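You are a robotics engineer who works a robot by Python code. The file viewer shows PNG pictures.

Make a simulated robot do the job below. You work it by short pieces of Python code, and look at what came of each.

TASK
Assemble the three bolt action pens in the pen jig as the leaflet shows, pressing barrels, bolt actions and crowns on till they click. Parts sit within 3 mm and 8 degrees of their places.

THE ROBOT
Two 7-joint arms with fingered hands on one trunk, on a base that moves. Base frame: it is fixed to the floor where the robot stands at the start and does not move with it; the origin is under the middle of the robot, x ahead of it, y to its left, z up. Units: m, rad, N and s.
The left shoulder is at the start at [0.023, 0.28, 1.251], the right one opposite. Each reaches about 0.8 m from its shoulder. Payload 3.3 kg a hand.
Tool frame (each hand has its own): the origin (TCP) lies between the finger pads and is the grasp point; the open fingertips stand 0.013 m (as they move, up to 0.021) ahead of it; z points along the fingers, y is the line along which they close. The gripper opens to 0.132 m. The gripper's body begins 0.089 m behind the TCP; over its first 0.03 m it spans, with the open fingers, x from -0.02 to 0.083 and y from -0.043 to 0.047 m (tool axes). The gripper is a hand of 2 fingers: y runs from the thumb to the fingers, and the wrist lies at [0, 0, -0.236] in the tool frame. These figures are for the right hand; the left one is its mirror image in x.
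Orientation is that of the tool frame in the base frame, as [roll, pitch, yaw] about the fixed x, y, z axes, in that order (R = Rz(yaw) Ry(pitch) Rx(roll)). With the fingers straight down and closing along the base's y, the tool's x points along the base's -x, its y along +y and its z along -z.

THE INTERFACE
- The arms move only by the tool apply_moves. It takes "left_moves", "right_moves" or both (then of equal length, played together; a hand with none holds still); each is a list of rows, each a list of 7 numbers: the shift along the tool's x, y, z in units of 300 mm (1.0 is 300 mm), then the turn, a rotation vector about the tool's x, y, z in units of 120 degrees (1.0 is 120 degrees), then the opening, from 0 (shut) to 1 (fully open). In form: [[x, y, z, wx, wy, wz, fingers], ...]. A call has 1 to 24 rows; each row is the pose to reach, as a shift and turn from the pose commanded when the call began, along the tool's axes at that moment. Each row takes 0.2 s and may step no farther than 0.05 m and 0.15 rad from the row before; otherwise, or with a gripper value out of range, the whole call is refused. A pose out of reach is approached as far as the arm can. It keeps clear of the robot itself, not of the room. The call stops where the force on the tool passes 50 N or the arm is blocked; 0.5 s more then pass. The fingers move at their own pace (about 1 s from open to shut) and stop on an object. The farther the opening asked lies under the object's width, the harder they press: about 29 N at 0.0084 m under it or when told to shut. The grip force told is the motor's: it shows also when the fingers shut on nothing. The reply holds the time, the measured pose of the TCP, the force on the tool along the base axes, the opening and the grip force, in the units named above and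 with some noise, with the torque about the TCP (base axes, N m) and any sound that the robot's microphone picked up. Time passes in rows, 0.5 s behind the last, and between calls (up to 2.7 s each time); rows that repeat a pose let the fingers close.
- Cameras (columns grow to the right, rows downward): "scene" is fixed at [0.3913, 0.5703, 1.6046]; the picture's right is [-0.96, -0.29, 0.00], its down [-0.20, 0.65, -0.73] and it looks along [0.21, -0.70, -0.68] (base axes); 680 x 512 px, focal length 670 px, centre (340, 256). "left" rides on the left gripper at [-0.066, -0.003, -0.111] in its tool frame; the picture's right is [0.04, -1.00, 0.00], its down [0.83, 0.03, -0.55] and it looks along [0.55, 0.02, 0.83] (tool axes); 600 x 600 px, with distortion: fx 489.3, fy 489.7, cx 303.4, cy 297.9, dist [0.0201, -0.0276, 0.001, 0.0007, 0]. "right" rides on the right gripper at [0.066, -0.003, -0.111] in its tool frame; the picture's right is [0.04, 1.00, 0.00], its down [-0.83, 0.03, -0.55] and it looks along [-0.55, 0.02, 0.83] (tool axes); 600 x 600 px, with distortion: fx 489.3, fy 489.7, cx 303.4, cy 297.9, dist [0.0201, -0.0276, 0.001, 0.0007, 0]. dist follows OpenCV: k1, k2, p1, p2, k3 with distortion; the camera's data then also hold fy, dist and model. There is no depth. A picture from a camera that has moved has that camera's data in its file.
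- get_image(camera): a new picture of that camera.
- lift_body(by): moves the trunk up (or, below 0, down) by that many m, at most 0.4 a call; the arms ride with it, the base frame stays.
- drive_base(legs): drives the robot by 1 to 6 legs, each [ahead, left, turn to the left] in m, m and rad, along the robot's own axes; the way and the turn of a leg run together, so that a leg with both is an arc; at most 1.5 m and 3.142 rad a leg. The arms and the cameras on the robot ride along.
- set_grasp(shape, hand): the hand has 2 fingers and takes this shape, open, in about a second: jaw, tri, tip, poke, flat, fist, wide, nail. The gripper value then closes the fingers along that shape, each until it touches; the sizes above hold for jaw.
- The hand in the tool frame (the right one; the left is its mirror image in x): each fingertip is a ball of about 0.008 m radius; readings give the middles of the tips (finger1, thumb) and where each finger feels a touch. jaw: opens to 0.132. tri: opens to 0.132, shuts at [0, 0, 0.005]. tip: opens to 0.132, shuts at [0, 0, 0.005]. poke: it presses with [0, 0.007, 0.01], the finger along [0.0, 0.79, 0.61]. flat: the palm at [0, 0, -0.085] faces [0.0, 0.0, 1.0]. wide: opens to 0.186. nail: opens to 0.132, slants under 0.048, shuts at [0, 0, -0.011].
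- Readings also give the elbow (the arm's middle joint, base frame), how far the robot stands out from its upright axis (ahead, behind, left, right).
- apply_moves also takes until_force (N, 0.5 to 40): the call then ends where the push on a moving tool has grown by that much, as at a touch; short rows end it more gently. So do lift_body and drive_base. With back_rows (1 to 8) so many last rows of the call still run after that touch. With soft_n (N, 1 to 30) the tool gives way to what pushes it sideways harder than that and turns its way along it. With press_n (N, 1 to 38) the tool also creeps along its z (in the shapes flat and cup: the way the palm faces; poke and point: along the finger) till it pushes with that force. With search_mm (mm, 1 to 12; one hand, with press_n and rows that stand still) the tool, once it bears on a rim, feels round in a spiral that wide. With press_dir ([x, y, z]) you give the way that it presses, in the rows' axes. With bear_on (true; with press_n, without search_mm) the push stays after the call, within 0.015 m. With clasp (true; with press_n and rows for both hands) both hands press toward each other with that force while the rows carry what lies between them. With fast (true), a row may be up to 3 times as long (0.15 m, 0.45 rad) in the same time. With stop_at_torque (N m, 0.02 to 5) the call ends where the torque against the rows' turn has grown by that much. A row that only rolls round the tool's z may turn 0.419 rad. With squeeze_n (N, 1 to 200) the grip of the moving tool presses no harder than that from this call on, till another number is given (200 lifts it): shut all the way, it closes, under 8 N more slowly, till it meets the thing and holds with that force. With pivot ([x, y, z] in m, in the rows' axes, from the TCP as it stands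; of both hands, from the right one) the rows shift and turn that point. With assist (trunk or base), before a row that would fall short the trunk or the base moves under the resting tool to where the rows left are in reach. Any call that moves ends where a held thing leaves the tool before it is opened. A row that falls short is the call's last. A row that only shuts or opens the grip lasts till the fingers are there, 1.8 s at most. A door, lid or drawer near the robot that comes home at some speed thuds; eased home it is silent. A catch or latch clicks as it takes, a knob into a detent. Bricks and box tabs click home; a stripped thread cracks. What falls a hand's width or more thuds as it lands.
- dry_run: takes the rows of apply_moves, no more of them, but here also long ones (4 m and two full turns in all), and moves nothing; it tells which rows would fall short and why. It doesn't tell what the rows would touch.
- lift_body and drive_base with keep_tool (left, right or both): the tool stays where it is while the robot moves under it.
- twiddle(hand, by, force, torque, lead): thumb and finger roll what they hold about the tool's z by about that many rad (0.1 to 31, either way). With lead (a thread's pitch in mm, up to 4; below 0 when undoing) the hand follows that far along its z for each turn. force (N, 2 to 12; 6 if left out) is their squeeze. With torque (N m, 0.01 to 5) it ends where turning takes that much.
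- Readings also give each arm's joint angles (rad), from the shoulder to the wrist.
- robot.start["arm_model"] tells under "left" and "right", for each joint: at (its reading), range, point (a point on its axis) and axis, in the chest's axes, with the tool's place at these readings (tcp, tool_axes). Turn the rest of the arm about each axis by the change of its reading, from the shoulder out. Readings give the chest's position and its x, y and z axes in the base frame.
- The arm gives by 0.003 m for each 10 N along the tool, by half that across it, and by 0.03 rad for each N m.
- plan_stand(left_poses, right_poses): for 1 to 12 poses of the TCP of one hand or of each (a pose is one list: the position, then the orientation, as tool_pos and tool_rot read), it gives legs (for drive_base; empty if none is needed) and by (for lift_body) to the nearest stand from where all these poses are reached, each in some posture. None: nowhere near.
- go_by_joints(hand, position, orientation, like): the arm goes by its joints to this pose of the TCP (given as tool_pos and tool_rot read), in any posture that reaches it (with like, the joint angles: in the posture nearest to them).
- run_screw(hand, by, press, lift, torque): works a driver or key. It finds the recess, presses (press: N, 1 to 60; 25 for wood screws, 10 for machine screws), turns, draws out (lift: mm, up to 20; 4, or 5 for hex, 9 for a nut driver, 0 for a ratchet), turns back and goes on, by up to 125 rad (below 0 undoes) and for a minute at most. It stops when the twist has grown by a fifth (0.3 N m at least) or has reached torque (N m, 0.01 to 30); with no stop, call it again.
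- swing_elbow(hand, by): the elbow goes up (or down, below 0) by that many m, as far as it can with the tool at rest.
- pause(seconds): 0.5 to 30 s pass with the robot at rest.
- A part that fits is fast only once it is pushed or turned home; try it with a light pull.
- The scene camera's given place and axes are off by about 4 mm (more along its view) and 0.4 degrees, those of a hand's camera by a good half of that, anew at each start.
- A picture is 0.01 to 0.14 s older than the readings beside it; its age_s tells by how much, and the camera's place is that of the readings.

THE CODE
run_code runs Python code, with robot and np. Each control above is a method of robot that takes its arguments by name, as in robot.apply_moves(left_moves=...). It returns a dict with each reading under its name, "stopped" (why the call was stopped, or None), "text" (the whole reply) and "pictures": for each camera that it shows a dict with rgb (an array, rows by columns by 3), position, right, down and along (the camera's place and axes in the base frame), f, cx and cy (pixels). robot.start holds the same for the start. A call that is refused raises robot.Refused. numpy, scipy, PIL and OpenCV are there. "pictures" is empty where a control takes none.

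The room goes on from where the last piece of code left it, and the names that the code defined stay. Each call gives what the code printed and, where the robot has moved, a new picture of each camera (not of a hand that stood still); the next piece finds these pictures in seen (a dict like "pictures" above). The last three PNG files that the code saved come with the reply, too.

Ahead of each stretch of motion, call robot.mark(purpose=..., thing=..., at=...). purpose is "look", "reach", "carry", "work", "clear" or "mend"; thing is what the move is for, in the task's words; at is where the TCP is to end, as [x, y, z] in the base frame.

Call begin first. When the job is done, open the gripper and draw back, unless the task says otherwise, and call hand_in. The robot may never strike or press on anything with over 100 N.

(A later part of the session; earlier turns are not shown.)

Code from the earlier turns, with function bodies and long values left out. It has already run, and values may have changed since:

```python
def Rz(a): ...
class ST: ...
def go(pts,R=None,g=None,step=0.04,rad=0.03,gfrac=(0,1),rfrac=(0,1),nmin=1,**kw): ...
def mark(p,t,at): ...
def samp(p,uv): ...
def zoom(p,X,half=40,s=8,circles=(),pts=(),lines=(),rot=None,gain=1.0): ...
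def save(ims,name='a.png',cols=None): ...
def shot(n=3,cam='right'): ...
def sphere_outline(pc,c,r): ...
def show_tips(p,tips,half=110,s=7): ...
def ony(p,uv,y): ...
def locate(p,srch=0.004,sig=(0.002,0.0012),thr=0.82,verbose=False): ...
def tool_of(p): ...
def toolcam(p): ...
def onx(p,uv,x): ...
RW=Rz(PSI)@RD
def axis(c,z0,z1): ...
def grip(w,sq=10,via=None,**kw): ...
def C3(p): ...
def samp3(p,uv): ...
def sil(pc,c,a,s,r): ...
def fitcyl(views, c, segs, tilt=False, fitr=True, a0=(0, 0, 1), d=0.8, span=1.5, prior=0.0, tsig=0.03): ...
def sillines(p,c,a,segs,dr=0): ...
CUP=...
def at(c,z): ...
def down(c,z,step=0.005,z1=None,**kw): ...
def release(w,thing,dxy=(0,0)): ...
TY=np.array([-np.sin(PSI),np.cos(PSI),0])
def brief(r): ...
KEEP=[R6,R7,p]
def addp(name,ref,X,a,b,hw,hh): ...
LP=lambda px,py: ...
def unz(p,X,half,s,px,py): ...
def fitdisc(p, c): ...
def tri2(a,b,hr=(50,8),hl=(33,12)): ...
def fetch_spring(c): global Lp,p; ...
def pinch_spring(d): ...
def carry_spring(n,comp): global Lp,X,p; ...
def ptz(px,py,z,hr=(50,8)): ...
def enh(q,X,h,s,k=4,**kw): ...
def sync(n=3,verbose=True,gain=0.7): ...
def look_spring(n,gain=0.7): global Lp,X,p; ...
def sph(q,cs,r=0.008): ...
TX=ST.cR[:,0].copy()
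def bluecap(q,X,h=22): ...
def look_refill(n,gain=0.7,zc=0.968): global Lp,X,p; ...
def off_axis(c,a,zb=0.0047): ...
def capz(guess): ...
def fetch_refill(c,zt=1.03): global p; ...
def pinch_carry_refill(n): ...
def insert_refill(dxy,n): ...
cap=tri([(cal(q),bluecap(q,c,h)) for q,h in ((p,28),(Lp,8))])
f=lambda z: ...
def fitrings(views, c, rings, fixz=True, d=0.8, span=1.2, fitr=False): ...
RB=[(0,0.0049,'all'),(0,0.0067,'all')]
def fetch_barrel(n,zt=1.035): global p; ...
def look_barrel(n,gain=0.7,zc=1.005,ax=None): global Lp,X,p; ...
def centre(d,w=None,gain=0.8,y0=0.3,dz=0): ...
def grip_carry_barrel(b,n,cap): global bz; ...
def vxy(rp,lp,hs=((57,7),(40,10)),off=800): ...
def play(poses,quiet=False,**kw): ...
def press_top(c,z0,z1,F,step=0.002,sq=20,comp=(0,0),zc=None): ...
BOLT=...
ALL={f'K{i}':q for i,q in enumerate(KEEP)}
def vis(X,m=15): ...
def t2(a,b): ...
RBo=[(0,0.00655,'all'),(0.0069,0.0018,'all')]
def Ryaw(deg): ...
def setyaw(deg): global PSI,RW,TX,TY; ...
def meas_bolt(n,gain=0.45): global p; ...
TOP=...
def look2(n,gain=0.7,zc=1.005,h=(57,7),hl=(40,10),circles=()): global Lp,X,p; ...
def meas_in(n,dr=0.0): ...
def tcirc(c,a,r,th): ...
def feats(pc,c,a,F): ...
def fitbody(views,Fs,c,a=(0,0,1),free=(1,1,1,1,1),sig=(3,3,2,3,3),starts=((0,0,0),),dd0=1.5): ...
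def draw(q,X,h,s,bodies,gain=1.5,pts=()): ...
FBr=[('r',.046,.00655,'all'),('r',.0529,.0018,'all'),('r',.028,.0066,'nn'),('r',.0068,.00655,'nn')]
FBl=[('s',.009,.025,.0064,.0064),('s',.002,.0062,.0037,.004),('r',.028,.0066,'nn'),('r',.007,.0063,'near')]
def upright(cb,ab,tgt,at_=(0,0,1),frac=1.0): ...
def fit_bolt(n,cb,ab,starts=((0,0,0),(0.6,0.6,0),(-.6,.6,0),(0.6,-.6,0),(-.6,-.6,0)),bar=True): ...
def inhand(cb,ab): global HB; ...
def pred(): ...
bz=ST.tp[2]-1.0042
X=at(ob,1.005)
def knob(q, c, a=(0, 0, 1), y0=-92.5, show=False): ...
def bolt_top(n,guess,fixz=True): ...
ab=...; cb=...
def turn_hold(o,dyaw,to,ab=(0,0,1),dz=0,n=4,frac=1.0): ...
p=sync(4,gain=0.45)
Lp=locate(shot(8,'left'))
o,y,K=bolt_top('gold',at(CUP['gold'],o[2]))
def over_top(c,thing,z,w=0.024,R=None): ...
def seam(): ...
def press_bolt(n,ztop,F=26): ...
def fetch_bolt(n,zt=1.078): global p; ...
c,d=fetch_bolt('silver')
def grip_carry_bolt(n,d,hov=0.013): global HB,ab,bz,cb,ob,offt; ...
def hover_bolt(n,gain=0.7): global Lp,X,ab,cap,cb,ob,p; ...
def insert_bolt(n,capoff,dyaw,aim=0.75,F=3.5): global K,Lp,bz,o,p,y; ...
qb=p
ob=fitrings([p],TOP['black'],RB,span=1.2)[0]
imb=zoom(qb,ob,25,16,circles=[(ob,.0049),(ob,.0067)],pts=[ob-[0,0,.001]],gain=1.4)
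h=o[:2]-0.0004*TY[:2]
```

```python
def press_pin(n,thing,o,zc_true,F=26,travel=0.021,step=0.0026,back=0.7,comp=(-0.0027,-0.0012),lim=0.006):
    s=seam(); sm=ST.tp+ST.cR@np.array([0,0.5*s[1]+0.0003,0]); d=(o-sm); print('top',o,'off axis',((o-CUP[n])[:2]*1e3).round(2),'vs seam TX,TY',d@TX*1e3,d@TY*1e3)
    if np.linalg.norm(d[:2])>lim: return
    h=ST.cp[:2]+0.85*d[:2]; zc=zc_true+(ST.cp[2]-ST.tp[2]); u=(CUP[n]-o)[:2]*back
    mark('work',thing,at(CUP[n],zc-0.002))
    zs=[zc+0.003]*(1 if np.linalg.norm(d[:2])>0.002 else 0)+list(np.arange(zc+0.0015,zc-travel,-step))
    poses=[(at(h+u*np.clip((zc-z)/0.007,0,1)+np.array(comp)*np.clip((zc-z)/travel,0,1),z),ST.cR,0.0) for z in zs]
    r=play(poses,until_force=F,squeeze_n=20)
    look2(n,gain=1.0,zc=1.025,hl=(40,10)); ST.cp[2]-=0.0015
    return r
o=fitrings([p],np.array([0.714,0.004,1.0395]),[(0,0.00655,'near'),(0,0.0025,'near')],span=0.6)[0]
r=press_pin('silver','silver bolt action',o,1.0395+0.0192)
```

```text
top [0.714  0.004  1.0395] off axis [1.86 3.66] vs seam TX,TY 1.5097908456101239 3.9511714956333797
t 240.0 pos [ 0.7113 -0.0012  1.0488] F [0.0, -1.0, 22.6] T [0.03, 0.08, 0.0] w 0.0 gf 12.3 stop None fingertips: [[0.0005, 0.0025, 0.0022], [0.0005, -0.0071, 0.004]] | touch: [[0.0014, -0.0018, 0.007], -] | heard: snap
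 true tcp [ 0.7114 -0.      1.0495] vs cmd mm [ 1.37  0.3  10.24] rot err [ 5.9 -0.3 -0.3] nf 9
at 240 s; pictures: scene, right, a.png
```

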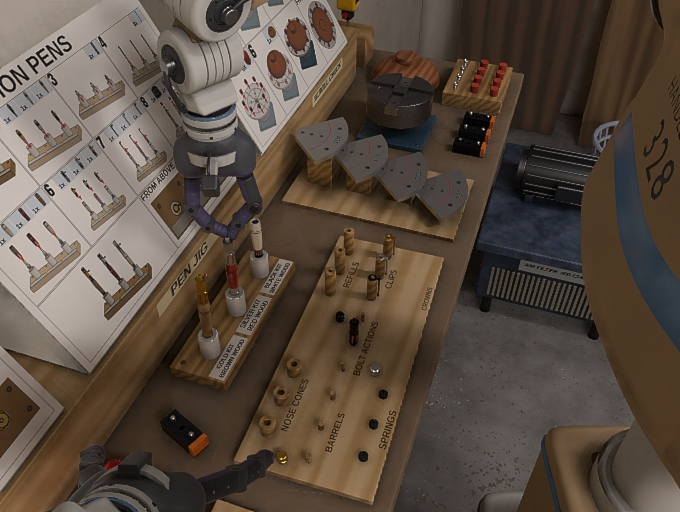

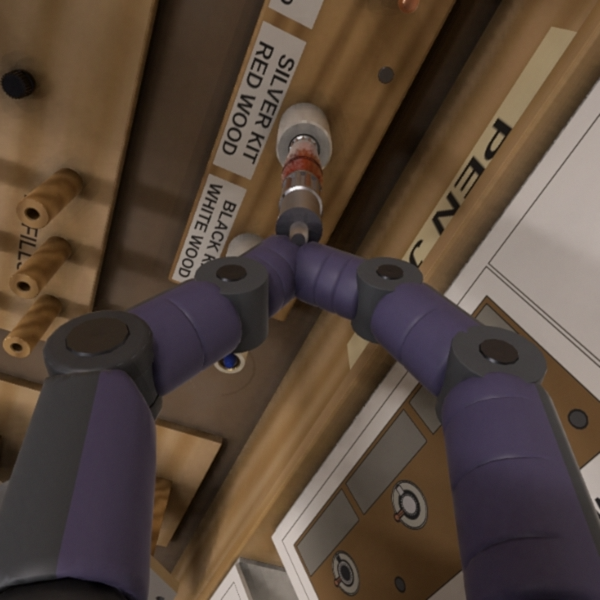

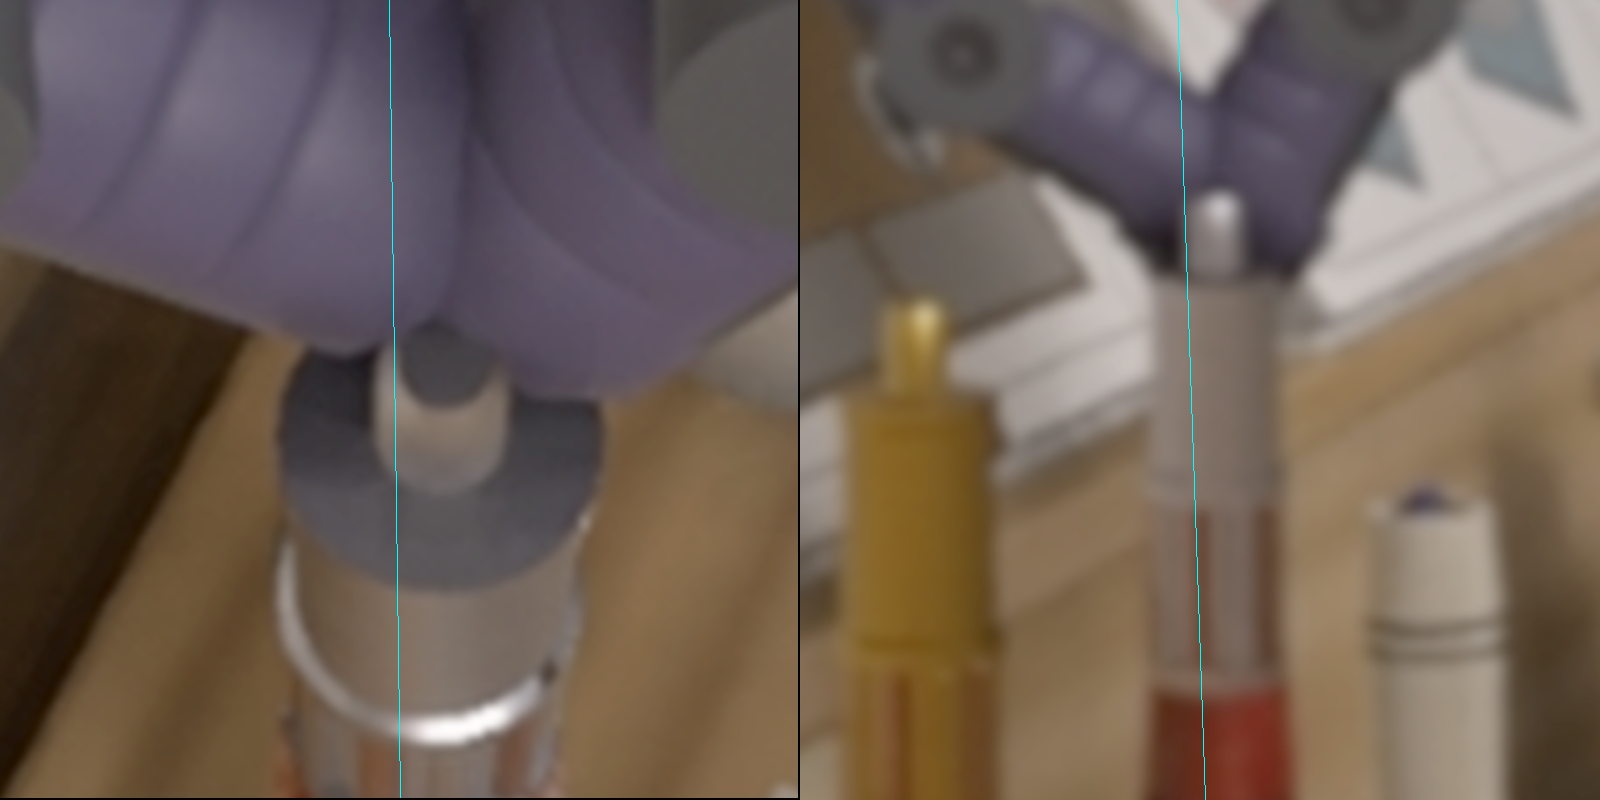

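```python
ST.cp=ST.tp-np.array([1.37,0.3,10.24])*1e-3
c=ST.cp.copy(); mark('clear','silver bolt action',at(c,1.064))
g=0.024/0.132
r=play([(at(c,1.047),ST.cR,0),(at(c,1.055),ST.cR,0),(at(c,1.061),ST.cR,g*0.6),(at(c,1.064),ST.cR,g)])
p=sync(4,gain=0.7); Lp=locate(shot(8,'left'))
o,y,K=bolt_top('silver',np.array([0.7095,0.0035,1.0387]))
save([zoom(p,o,70,6,pts=[K],circles=[(o,.00655)],gain=1.5),zoom(Lp,at(CUP['silver'],1.012),42,10,lines=axis(CUP['silver'],0.9365,1.07),gain=1.5)])
```

```text
t 241.3 pos [ 0.7103 -0.0021  1.063 ] F [0.1, -1.2, -0.5] T [0.01, -0.01, -0.01] w 0.0225 gf 0.0 stop None fingertips: [[0.0001, 0.0196, 0.0044], [-0.0005, -0.0195, 0.0048]]
 true tcp [ 0.7108 -0.0012  1.0642] vs cmd mm [ 0.77 -0.9   0.15] rot err [ 1.3  6.1 -0. ] nf 11
top [0.7089 0.0069 1.0387] off axis mm [-3.25  6.6 ] knob yaw -87.75
at 241 s; pictures: scene, right, a.png
```

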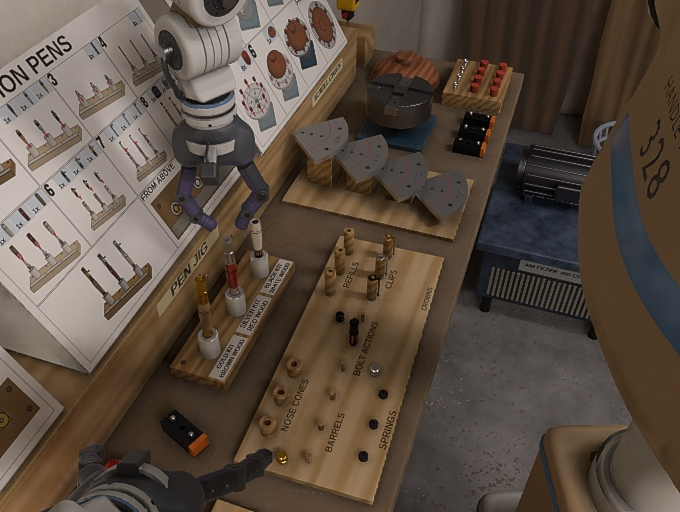

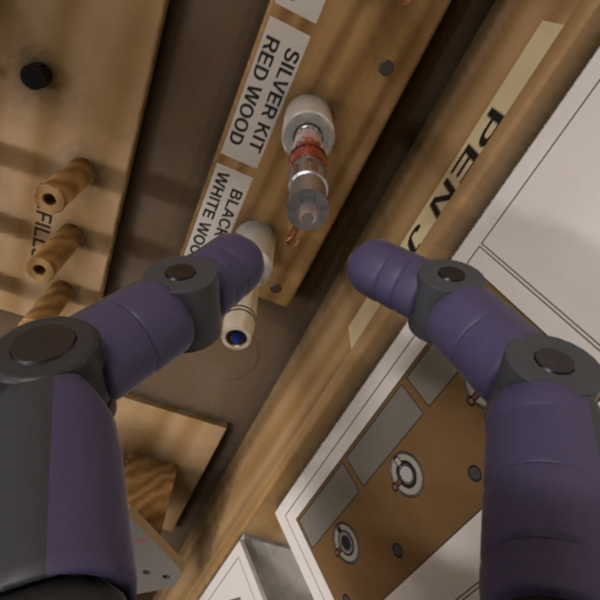

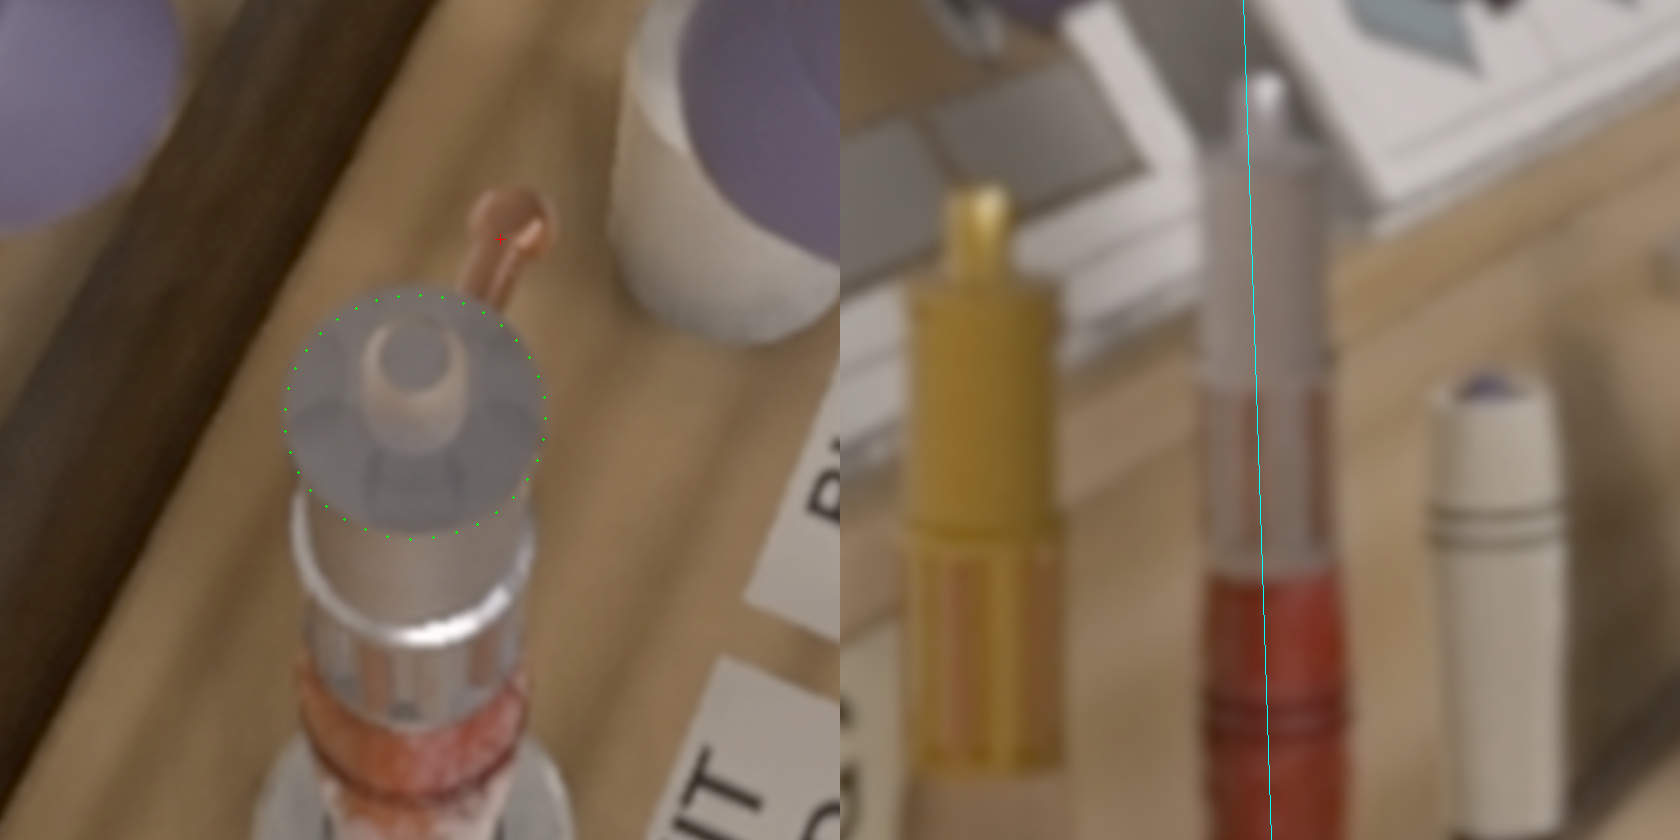

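```python
PIN={'gold':np.array([0.7145,0.080,1.0387]),'silver':o.copy(),'black':at(CUP['black'],1.0387)}
c,d=fetch_bolt('black',zt=1.076)
```

```text
t 243.8 pos [0.5385 0.002  0.9596] F [0.3, 0.6, -0.8] T [-0.03, -0.02, 0.0] w 0.0236 gf 0.2 stop None fingertips: [[0.0001, 0.0196, 0.0044], [-0.0002, -0.0209, 0.0052]]
 true tcp [0.5385 0.0039 0.9603] vs cmd mm [-0.81 -0.23  0.33] rot err [ 5.2  8.2 -1.7] nf 7
(array([0.5399, 0.0042, 0.9365]), [0.00655, 0.0018], np.float64(10.596923172637135))
t 245.0 pos [0.5371 0.0038 0.9346] F [0.0, 0.8, 0.6] T [0.02, -0.03, -0.01] w 0.0236 gf 0.0 stop None fingertips: [[0.0001, 0.0196, 0.0044], [-0.0002, -0.0209, 0.0052]]
 true tcp [0.5382 0.0046 0.9354] vs cmd mm [-1.33  0.59  0.44] rot err [ 4.7  6.7 -1.3] nf 7
(array([0.5398, 0.0043, 0.9365]), [0.00655, 0.0018], np.float64(10.663455575191033)) in tool [-1.0531  1.2945  5.4416]
knob -91.0
at 245 s; pictures: scene, right, b.png
```

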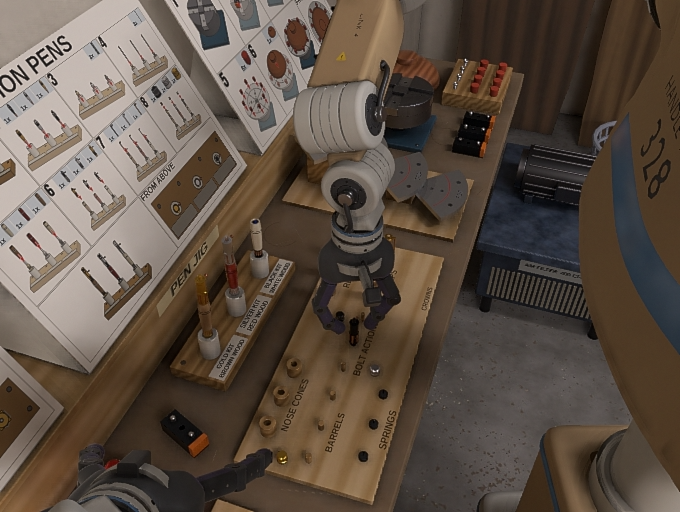

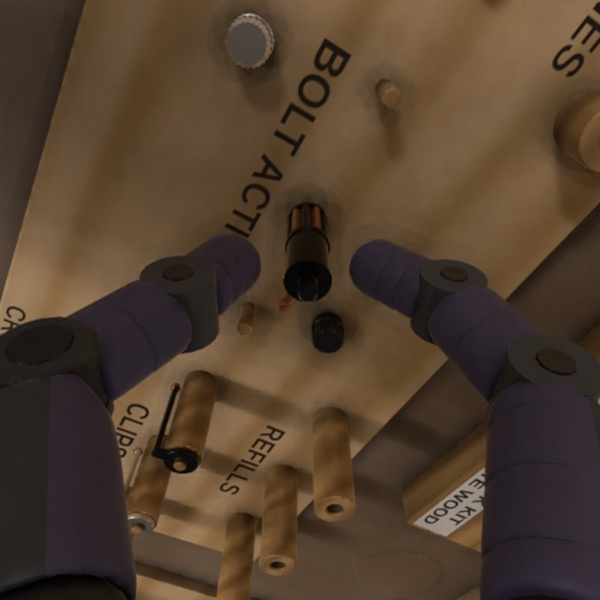

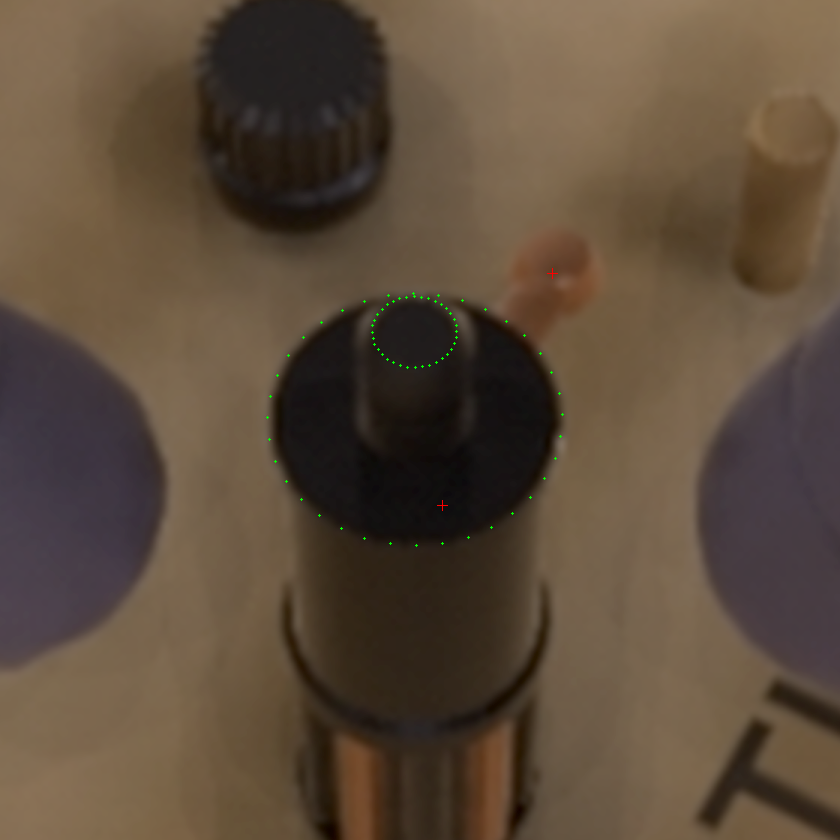

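```python
grip_carry_bolt('black',d)
```

```text
t 246.5 pos [0.5373 0.0035 0.9341] F [0.9, -0.4, -0.3] T [-0.02, -0.03, 0.0] w 0.0123 gf 5.5 stop None fingertips: [[-0.0004, 0.0119, 0.0034], [0.0004, -0.0131, 0.0037]] | touch: [[-0.0005, 0.0056, 0.0046], [-0.0011, -0.0071, 0.0038]]
 true tcp [0.5383 0.0043 0.935 ] vs cmd mm [-1.47  0.36 -0.18] rot err [ 5.3  6.5 -1.4] nf 5
in tool [-1.9846 -0.2624 -1.48  ] knob -89.0
t 249.5 pos [ 0.7075 -0.0788  1.0552] F [-0.3, 0.1, -0.4] T [-0.01, -0.03, 0.01] w 0.0116 gf 6.1 stop None fingertips: [[-0.0004, 0.0119, 0.0034], [0.0004, -0.0131, 0.0037]] | touch: [[-0.0017, 0.0055, 0.0044], [-0.0006, -0.0074, 0.0041]]
 true tcp [ 0.7097 -0.0782  1.0559] vs cmd mm [ 1.44 -0.37 -1.13] rot err [ 0.1  5.1 -0.5] nf 11
bolt [ 0.7105 -0.0793  1.0116] axis [-0.0021 -0.0143  0.9999] barrel [ 0.7089 -0.0801  0.9995] bolt-barrel [ 1.66  0.85 12.07] TX,TY 0.12 1.86 knob -91.75
at 250 s; pictures: scene, right, a.png
```

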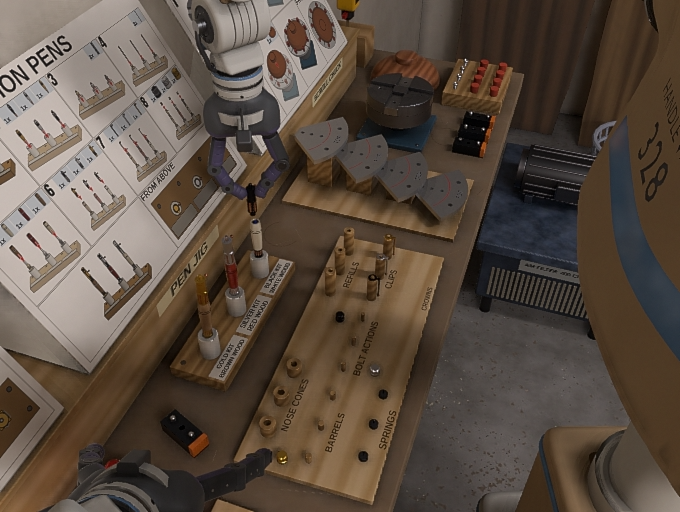

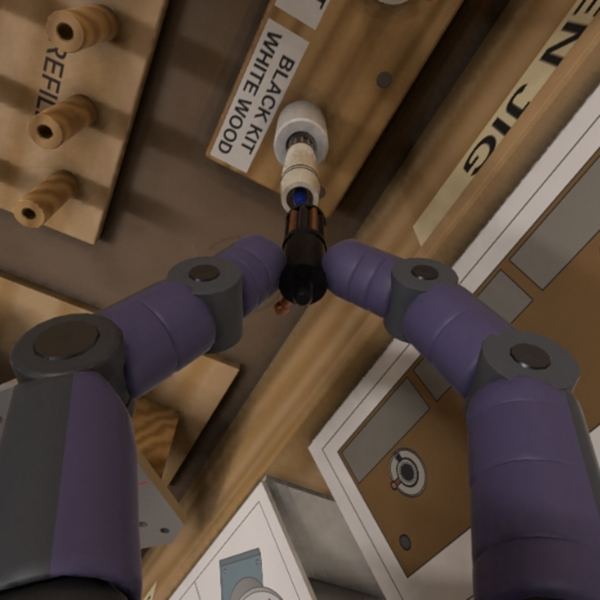

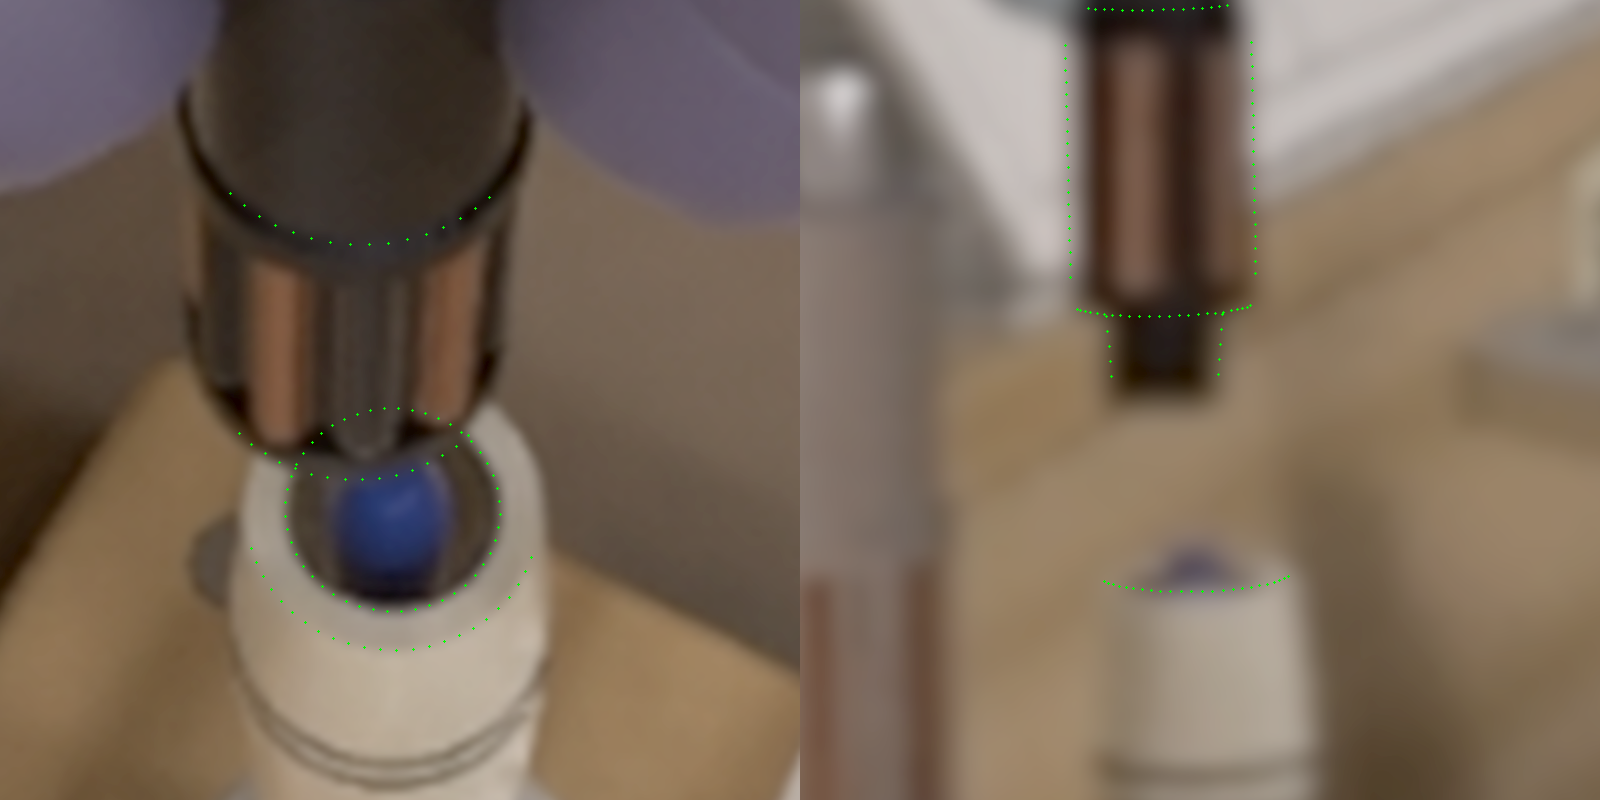

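```python
TOP['black']=ob
insert_bolt('black',(0,0.1),-0.8)
```

```text
t 252.0 pos [ 0.706  -0.0818  1.0372] F [0.2, 0.6, 0.9] T [0.0, 0.01, 0.0] w 0.0116 gf 6.1 stop None fingertips: [[-0.0004, 0.0119, 0.0034], [0.0004, -0.0131, 0.0037]] | touch: [[-0.0004, 0.0061, 0.0047], [-0.0009, -0.0069, 0.0044]]
 true tcp [ 0.7074 -0.0799  1.0375] vs cmd mm [-0.32 -1.22  0.16] rot err [ 0.8  4.  -1.2] nf 9
bottom 0.9931567357150783
top [ 0.7083 -0.0816  1.0392] off axis mm [-0.22 -2.04] knob yaw -92.75
at 252 s; pictures: scene, right, a.png
```

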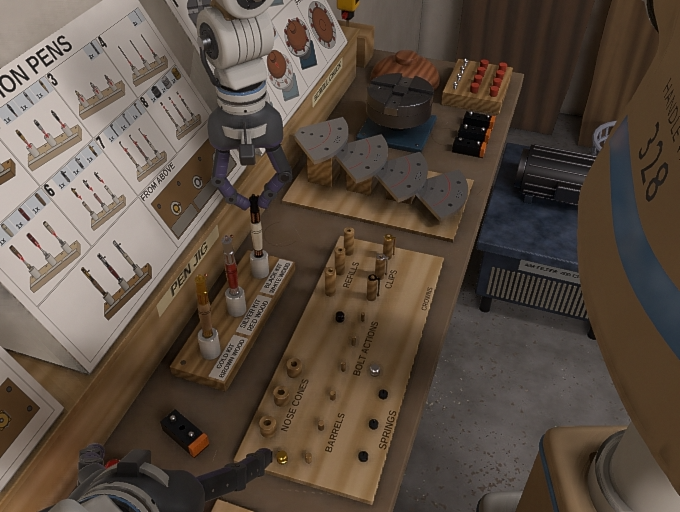

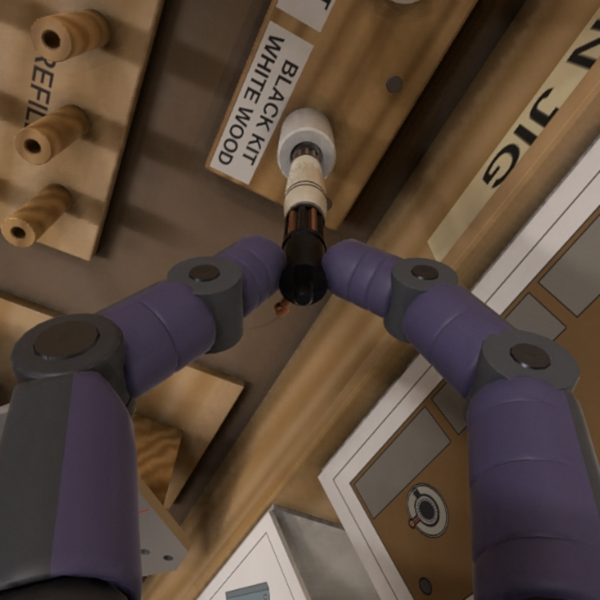

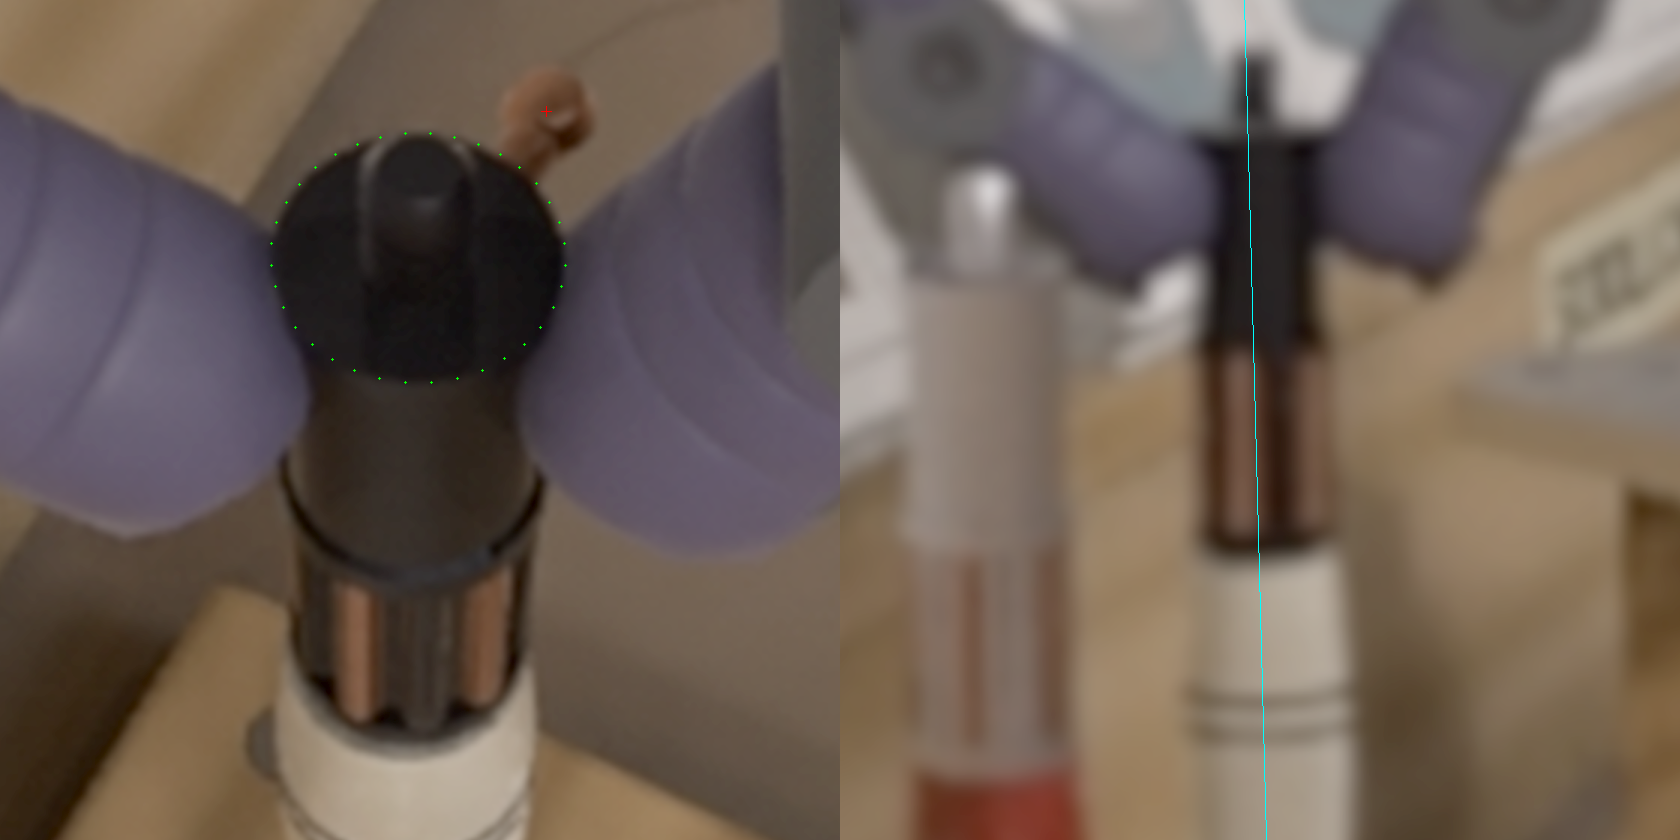

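```python
h=(o[:2]+CUP['black'][:2])/2-0.0002*TY[:2]
over_top(h,'black bolt action',1.064)
look2('black',gain=0.6,zc=1.045,hl=(25,16)); print(seam())
o=fitrings([p],at(h,1.039),[(0,0.00655,'near'),(0,0.0025,'near')],span=1.5)[0]; print(o,(o-CUP['black'])*1e3)
save([zoom(p,o,50,8,circles=[(o,.00655),(o+[0,0,.0069],.0018)],pts=[ST.tp-[0,0,.011]],gain=2)],'b.png')
```

```text
t 255.3 pos [ 0.7089 -0.0811  1.0643] F [0.2, -0.4, 0.8] T [0.01, -0.02, -0.01] w 0.0001 gf 18.4 stop None fingertips: [[0.0004, 0.006, 0.0065], [0.0002, -0.006, 0.0046]]
 true tcp [ 0.7098 -0.08    1.0641] vs cmd mm [1.57 0.67 0.13] rot err [ 0.5  3.9 -1.4] nf 11
[0.0003 0.     0.0055]
[ 0.709  -0.0807  1.039 ] [  0.4589  -1.0986 102.5   ]
at 255 s; pictures: scene, right, a.png, b.png
```

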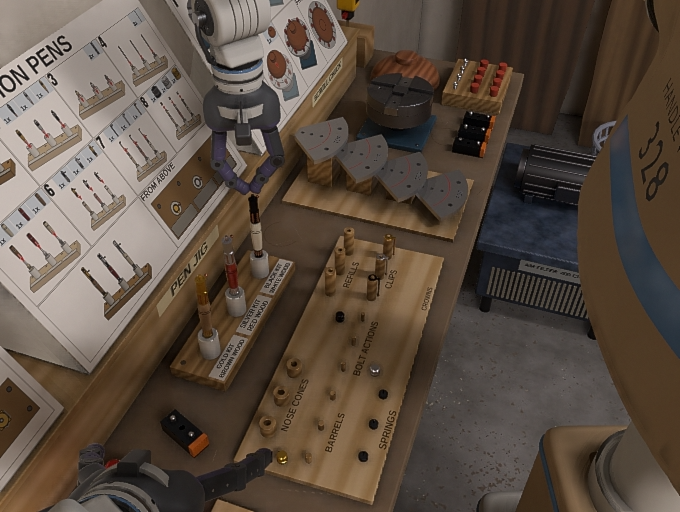

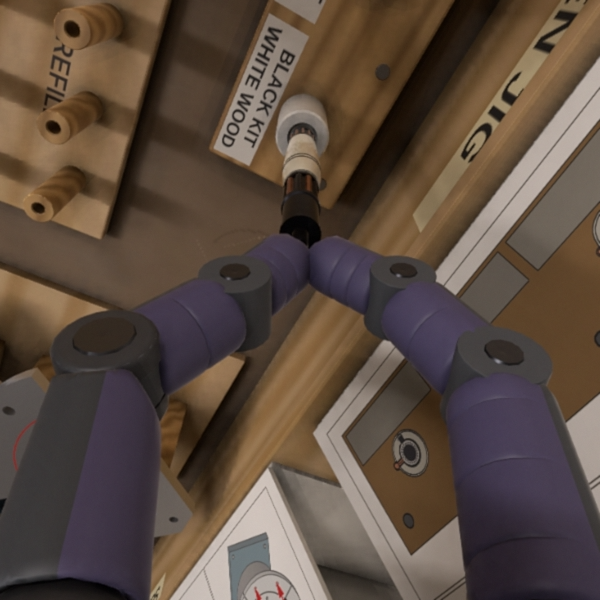

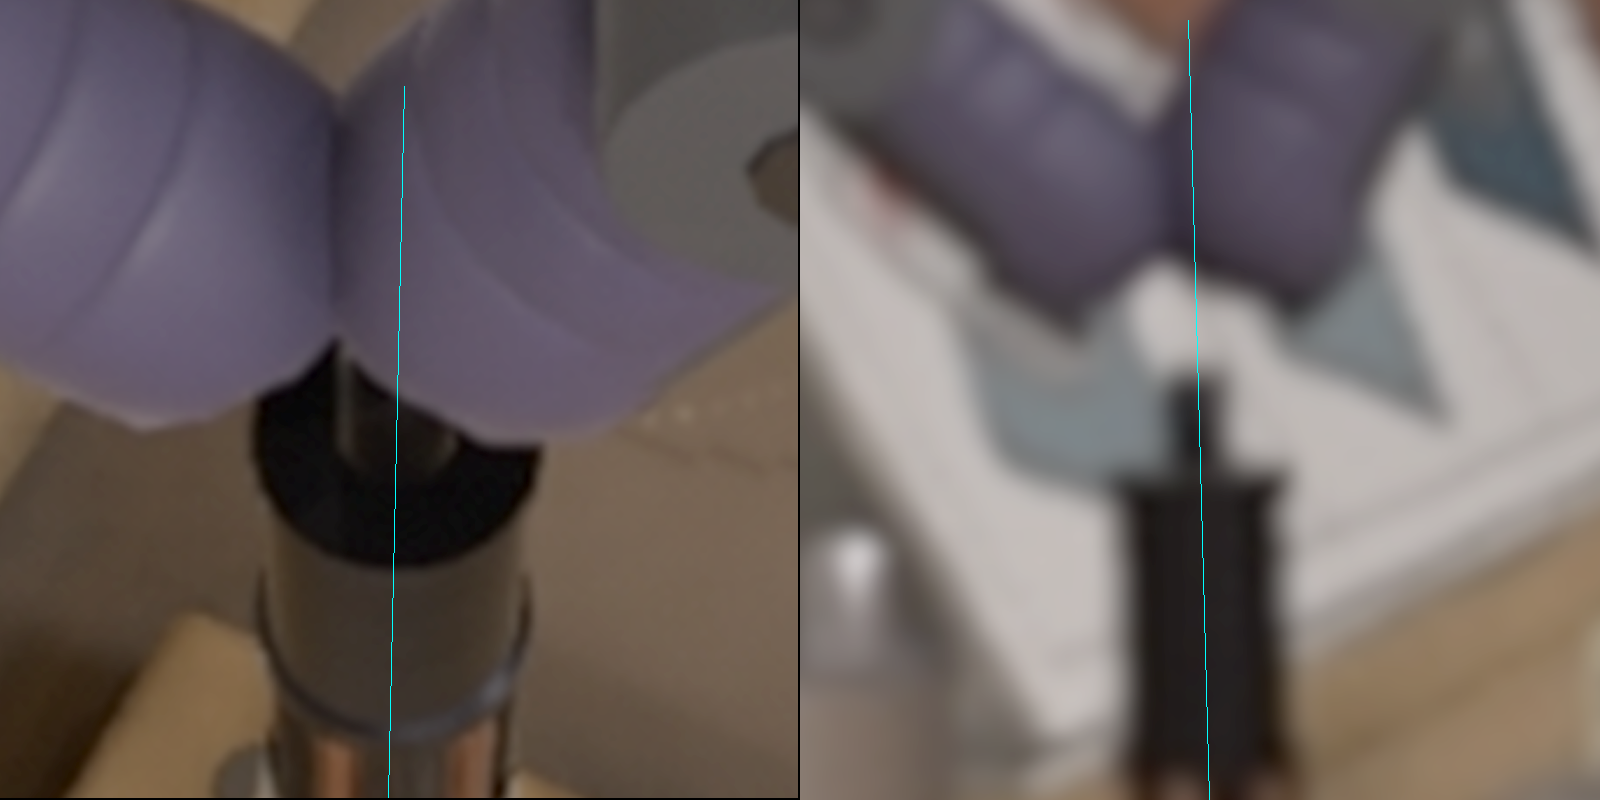

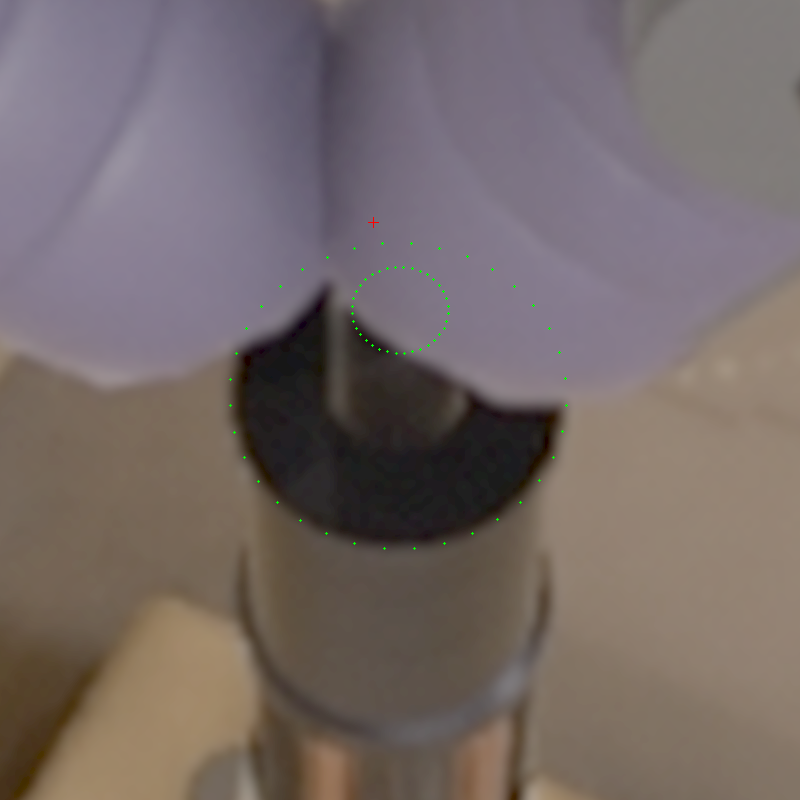

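```python
def press_pin(n,thing,o,zc_true,sy=0.0005,F=24,travel=0.021,step=0.0026,back=0.5,comp=(-0.0022,-0.0006),lim=0.006,zc_look=1.025):
    sm=ST.tp+ST.cR@np.array([0,sy,0]); d=(o-sm); print('top',o,'off axis',((o-CUP[n])[:2]*1e3).round(2),'vs seam TX,TY',d@TX*1e3,d@TY*1e3)
    if np.linalg.norm(d[:2])>lim: return
    h=ST.cp[:2]+0.85*d[:2]; zc=zc_true+(ST.cp[2]-ST.tp[2]); u=(CUP[n]-o)[:2]*back
    mark('work',thing,at(CUP[n],zc-0.002))
    zs=[zc+0.003]*(1 if np.linalg.norm(d[:2])>0.002 else 0)+list(np.arange(zc+0.0015,zc-travel,-step))
    poses=[(at(h+u*np.clip((zc-z)/0.007,0,1)+np.array(comp)*np.clip((zc-z)/travel,0,1),z),ST.cR,0.0) for z in zs]
    r=play(poses,until_force=F,squeeze_n=20)
    if r['stopped']: look2(n,gain=0.8,zc=zc_look,hl=(40,10)); ST.cp[2]-=0.0015
    else: look2(n,gain=0,zc=zc_look,hl=(40,10))
    return r
r=press_pin('black','black bolt action',o,1.039+0.0192,sy=0.0014,back=0.3)
```

```text
top [ 0.709  -0.0807  1.039 ] off axis [ 0.46 -1.1 ] vs seam TX,TY -0.2650561845048958 -2.4175253432623784
t 258.1 pos [ 0.7067 -0.0826  1.0511] F [0.6, -0.3, 6.0] T [0.03, -0.05, 0.04] w 0.0001 gf 13.3 stop stopped in row 10 (right hand): the force on the tool changed by as much as was asked; the commanded pose now lies on the row's line, as far along as the tool got fingertips: [[-0.0002, 0.0053, 0.0039], [0.0002, -0.0028, 0.0039]] | heard: snap
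 true tcp [ 0.7073 -0.0813  1.0511] vs cmd mm [ 2.12  0.22 -0.46] rot err [ 7.5 -5.9 -0.7] nf 11
at 258 s; pictures: scene, right, a.png
```

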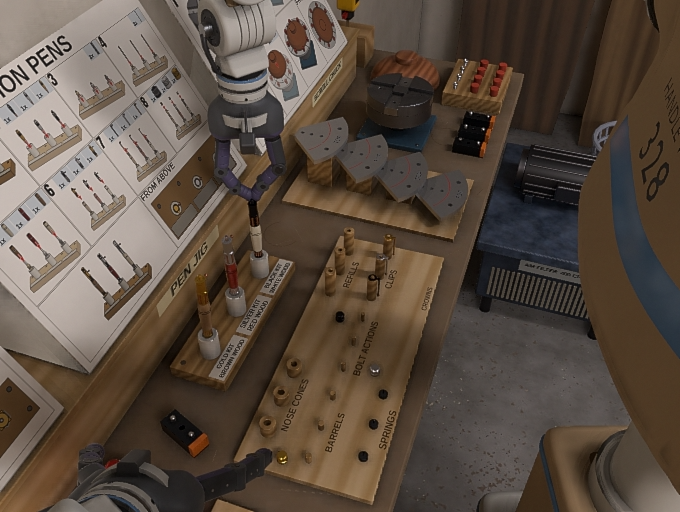

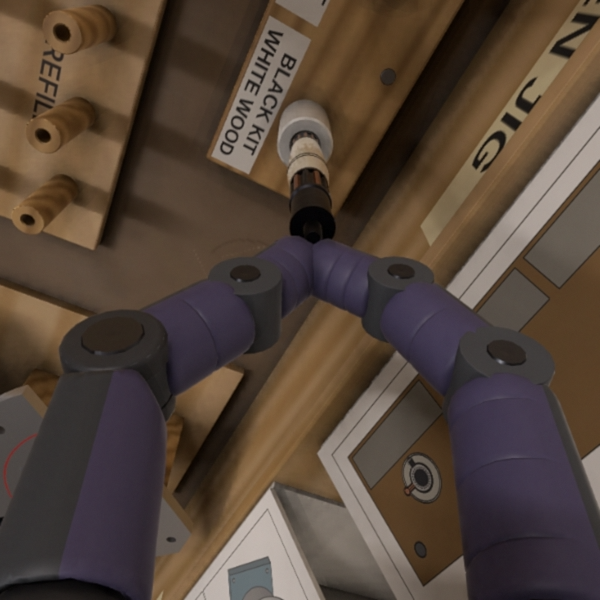

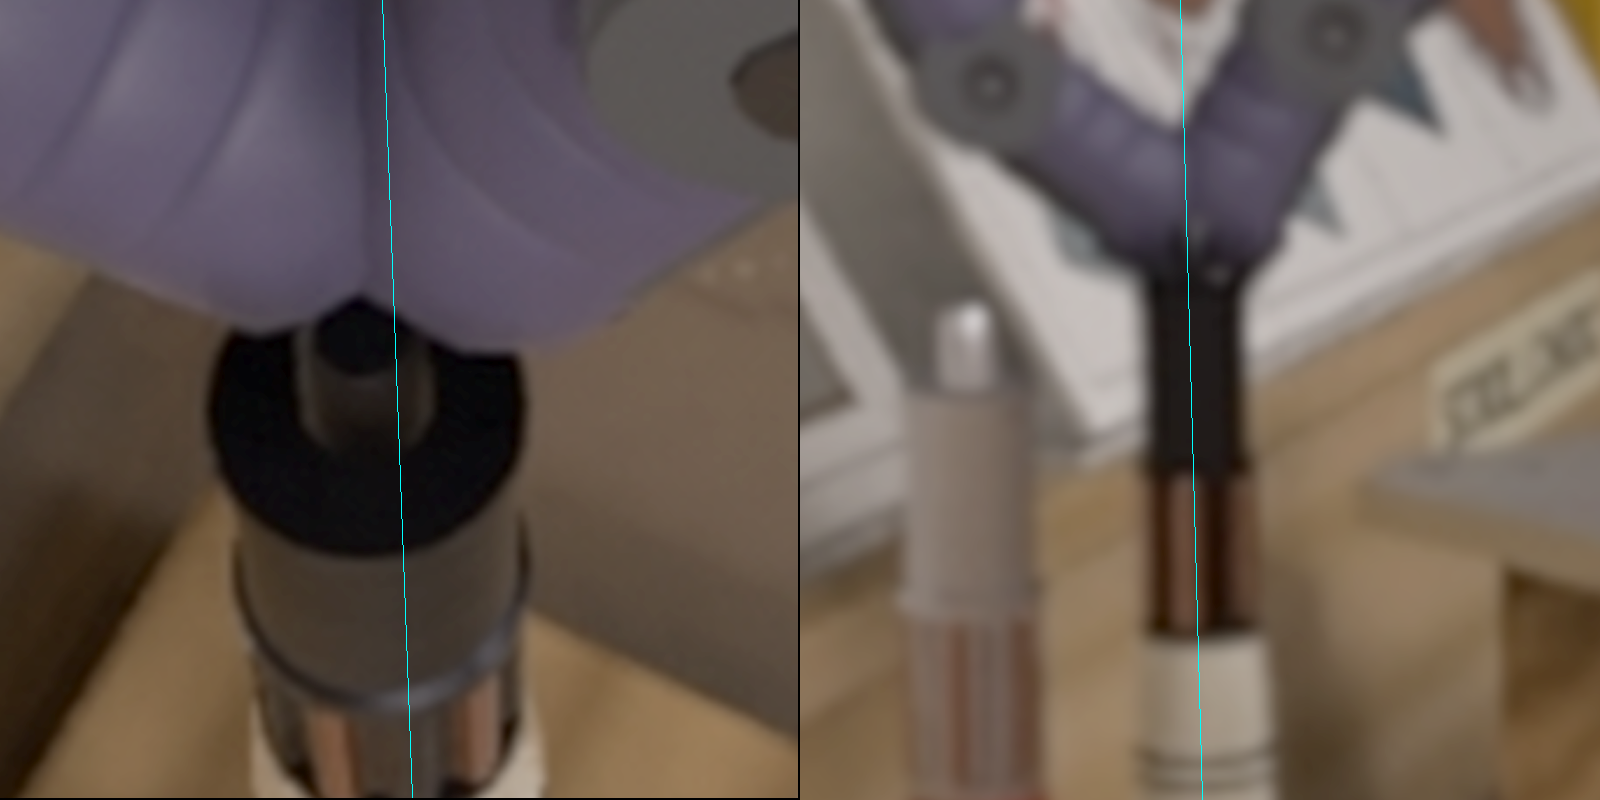

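```python
ALL.update({f'K{i}':q for i,q in enumerate(KEEP)}); ALL['Lp']=Lp
CLIP={'black':np.array([0.539,-0.088,0.930]),'silver':np.array([0.538,-0.134,0.930]),'gold':np.array([0.5375,-0.180,0.930])}
for n in CLIP: print(n,[(a,float(b),c) for a,b,c in vis(CLIP[n]-[0,0,0.01])])
```

```text
black [('K22', 0.169, [241.0, 355.0]), ('K21', 0.187, [228.0, 324.0]), ('K12', 0.199, [189.0, 43.0]), ('K25', 0.201, [187.0, 437.0]), ('K24', 0.217, [199.0, 389.0]), ('K20', 0.237, [140.0, 500.0]), ('K19', 0.252, [152.0, 453.0]), ('K8', 0.262, [78.0, 514.0]), ('L1l', 0.313, [429.0, 46.0]), ('R0l', 0.446, [331.0, 256.0]), ('Lp', 0.56, [143.0, 214.0]), ('R1l', 0.573, [326.0, 197.0]), ('S6', 0.961, [372.0, 283.0])]
silver [('K13', 0.198, [187.0, 44.0]), ('K22', 0.2, [188.0, 435.0]), ('K12', 0.215, [94.0, 114.0]), ('K21', 0.217, [180.0, 400.0]), ('K25', 0.238, [145.0, 500.0]), ('K24', 0.251, [159.0, 451.0]), ('K20', 0.276, [106.0, 552.0]), ('K19', 0.289, [120.0, 504.0]), ('L1l', 0.35, [414.0, 94.0]), ('R0l', 0.445, [281.0, 253.0]), ('R1l', 0.571, [285.0, 194.0]), ('Lp', 0.603, [145.0, 227.0]), ('S6', 0.993, [380.0, 262.0])]
gold [('K14', 0.199, [195.0, 35.0]), ('K13', 0.214, [92.0, 116.0]), ('K22', 0.237, [146.0, 498.0]), ('K21', 0.252, [143.0, 461.0]), ('K25', 0.277, [112.0, 551.0]), ('K24', 0.289, [128.0, 503.0]), ('K19', 0.329, [93.0, 547.0]), ('L1l', 0.389, [403.0, 130.0]), ('R0l', 0.448, [230.0, 251.0]), ('R1l', 0.574, [245.0, 192.0]), ('Lp', 0.647, [148.0, 238.0]), ('S6', 1.026, [388.0, 242.0])]
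at 258 s; pictures: none, as the robot has not moved
```

```python
sel=[('K22','black',60,5),('K12','black',60,5),('K8','black',50,6),('L1l','black',50,6),('K22','silver',60,5),('K13','gold',60,5)]
save([zoom(ALL[nm],CLIP[n]-[0,0,0.012],h,s,pts=[CLIP[n]],gain=1.6) for nm,n,h,s in sel],'a.png',3)
```

```text
at 258 s; pictures: a.png
```

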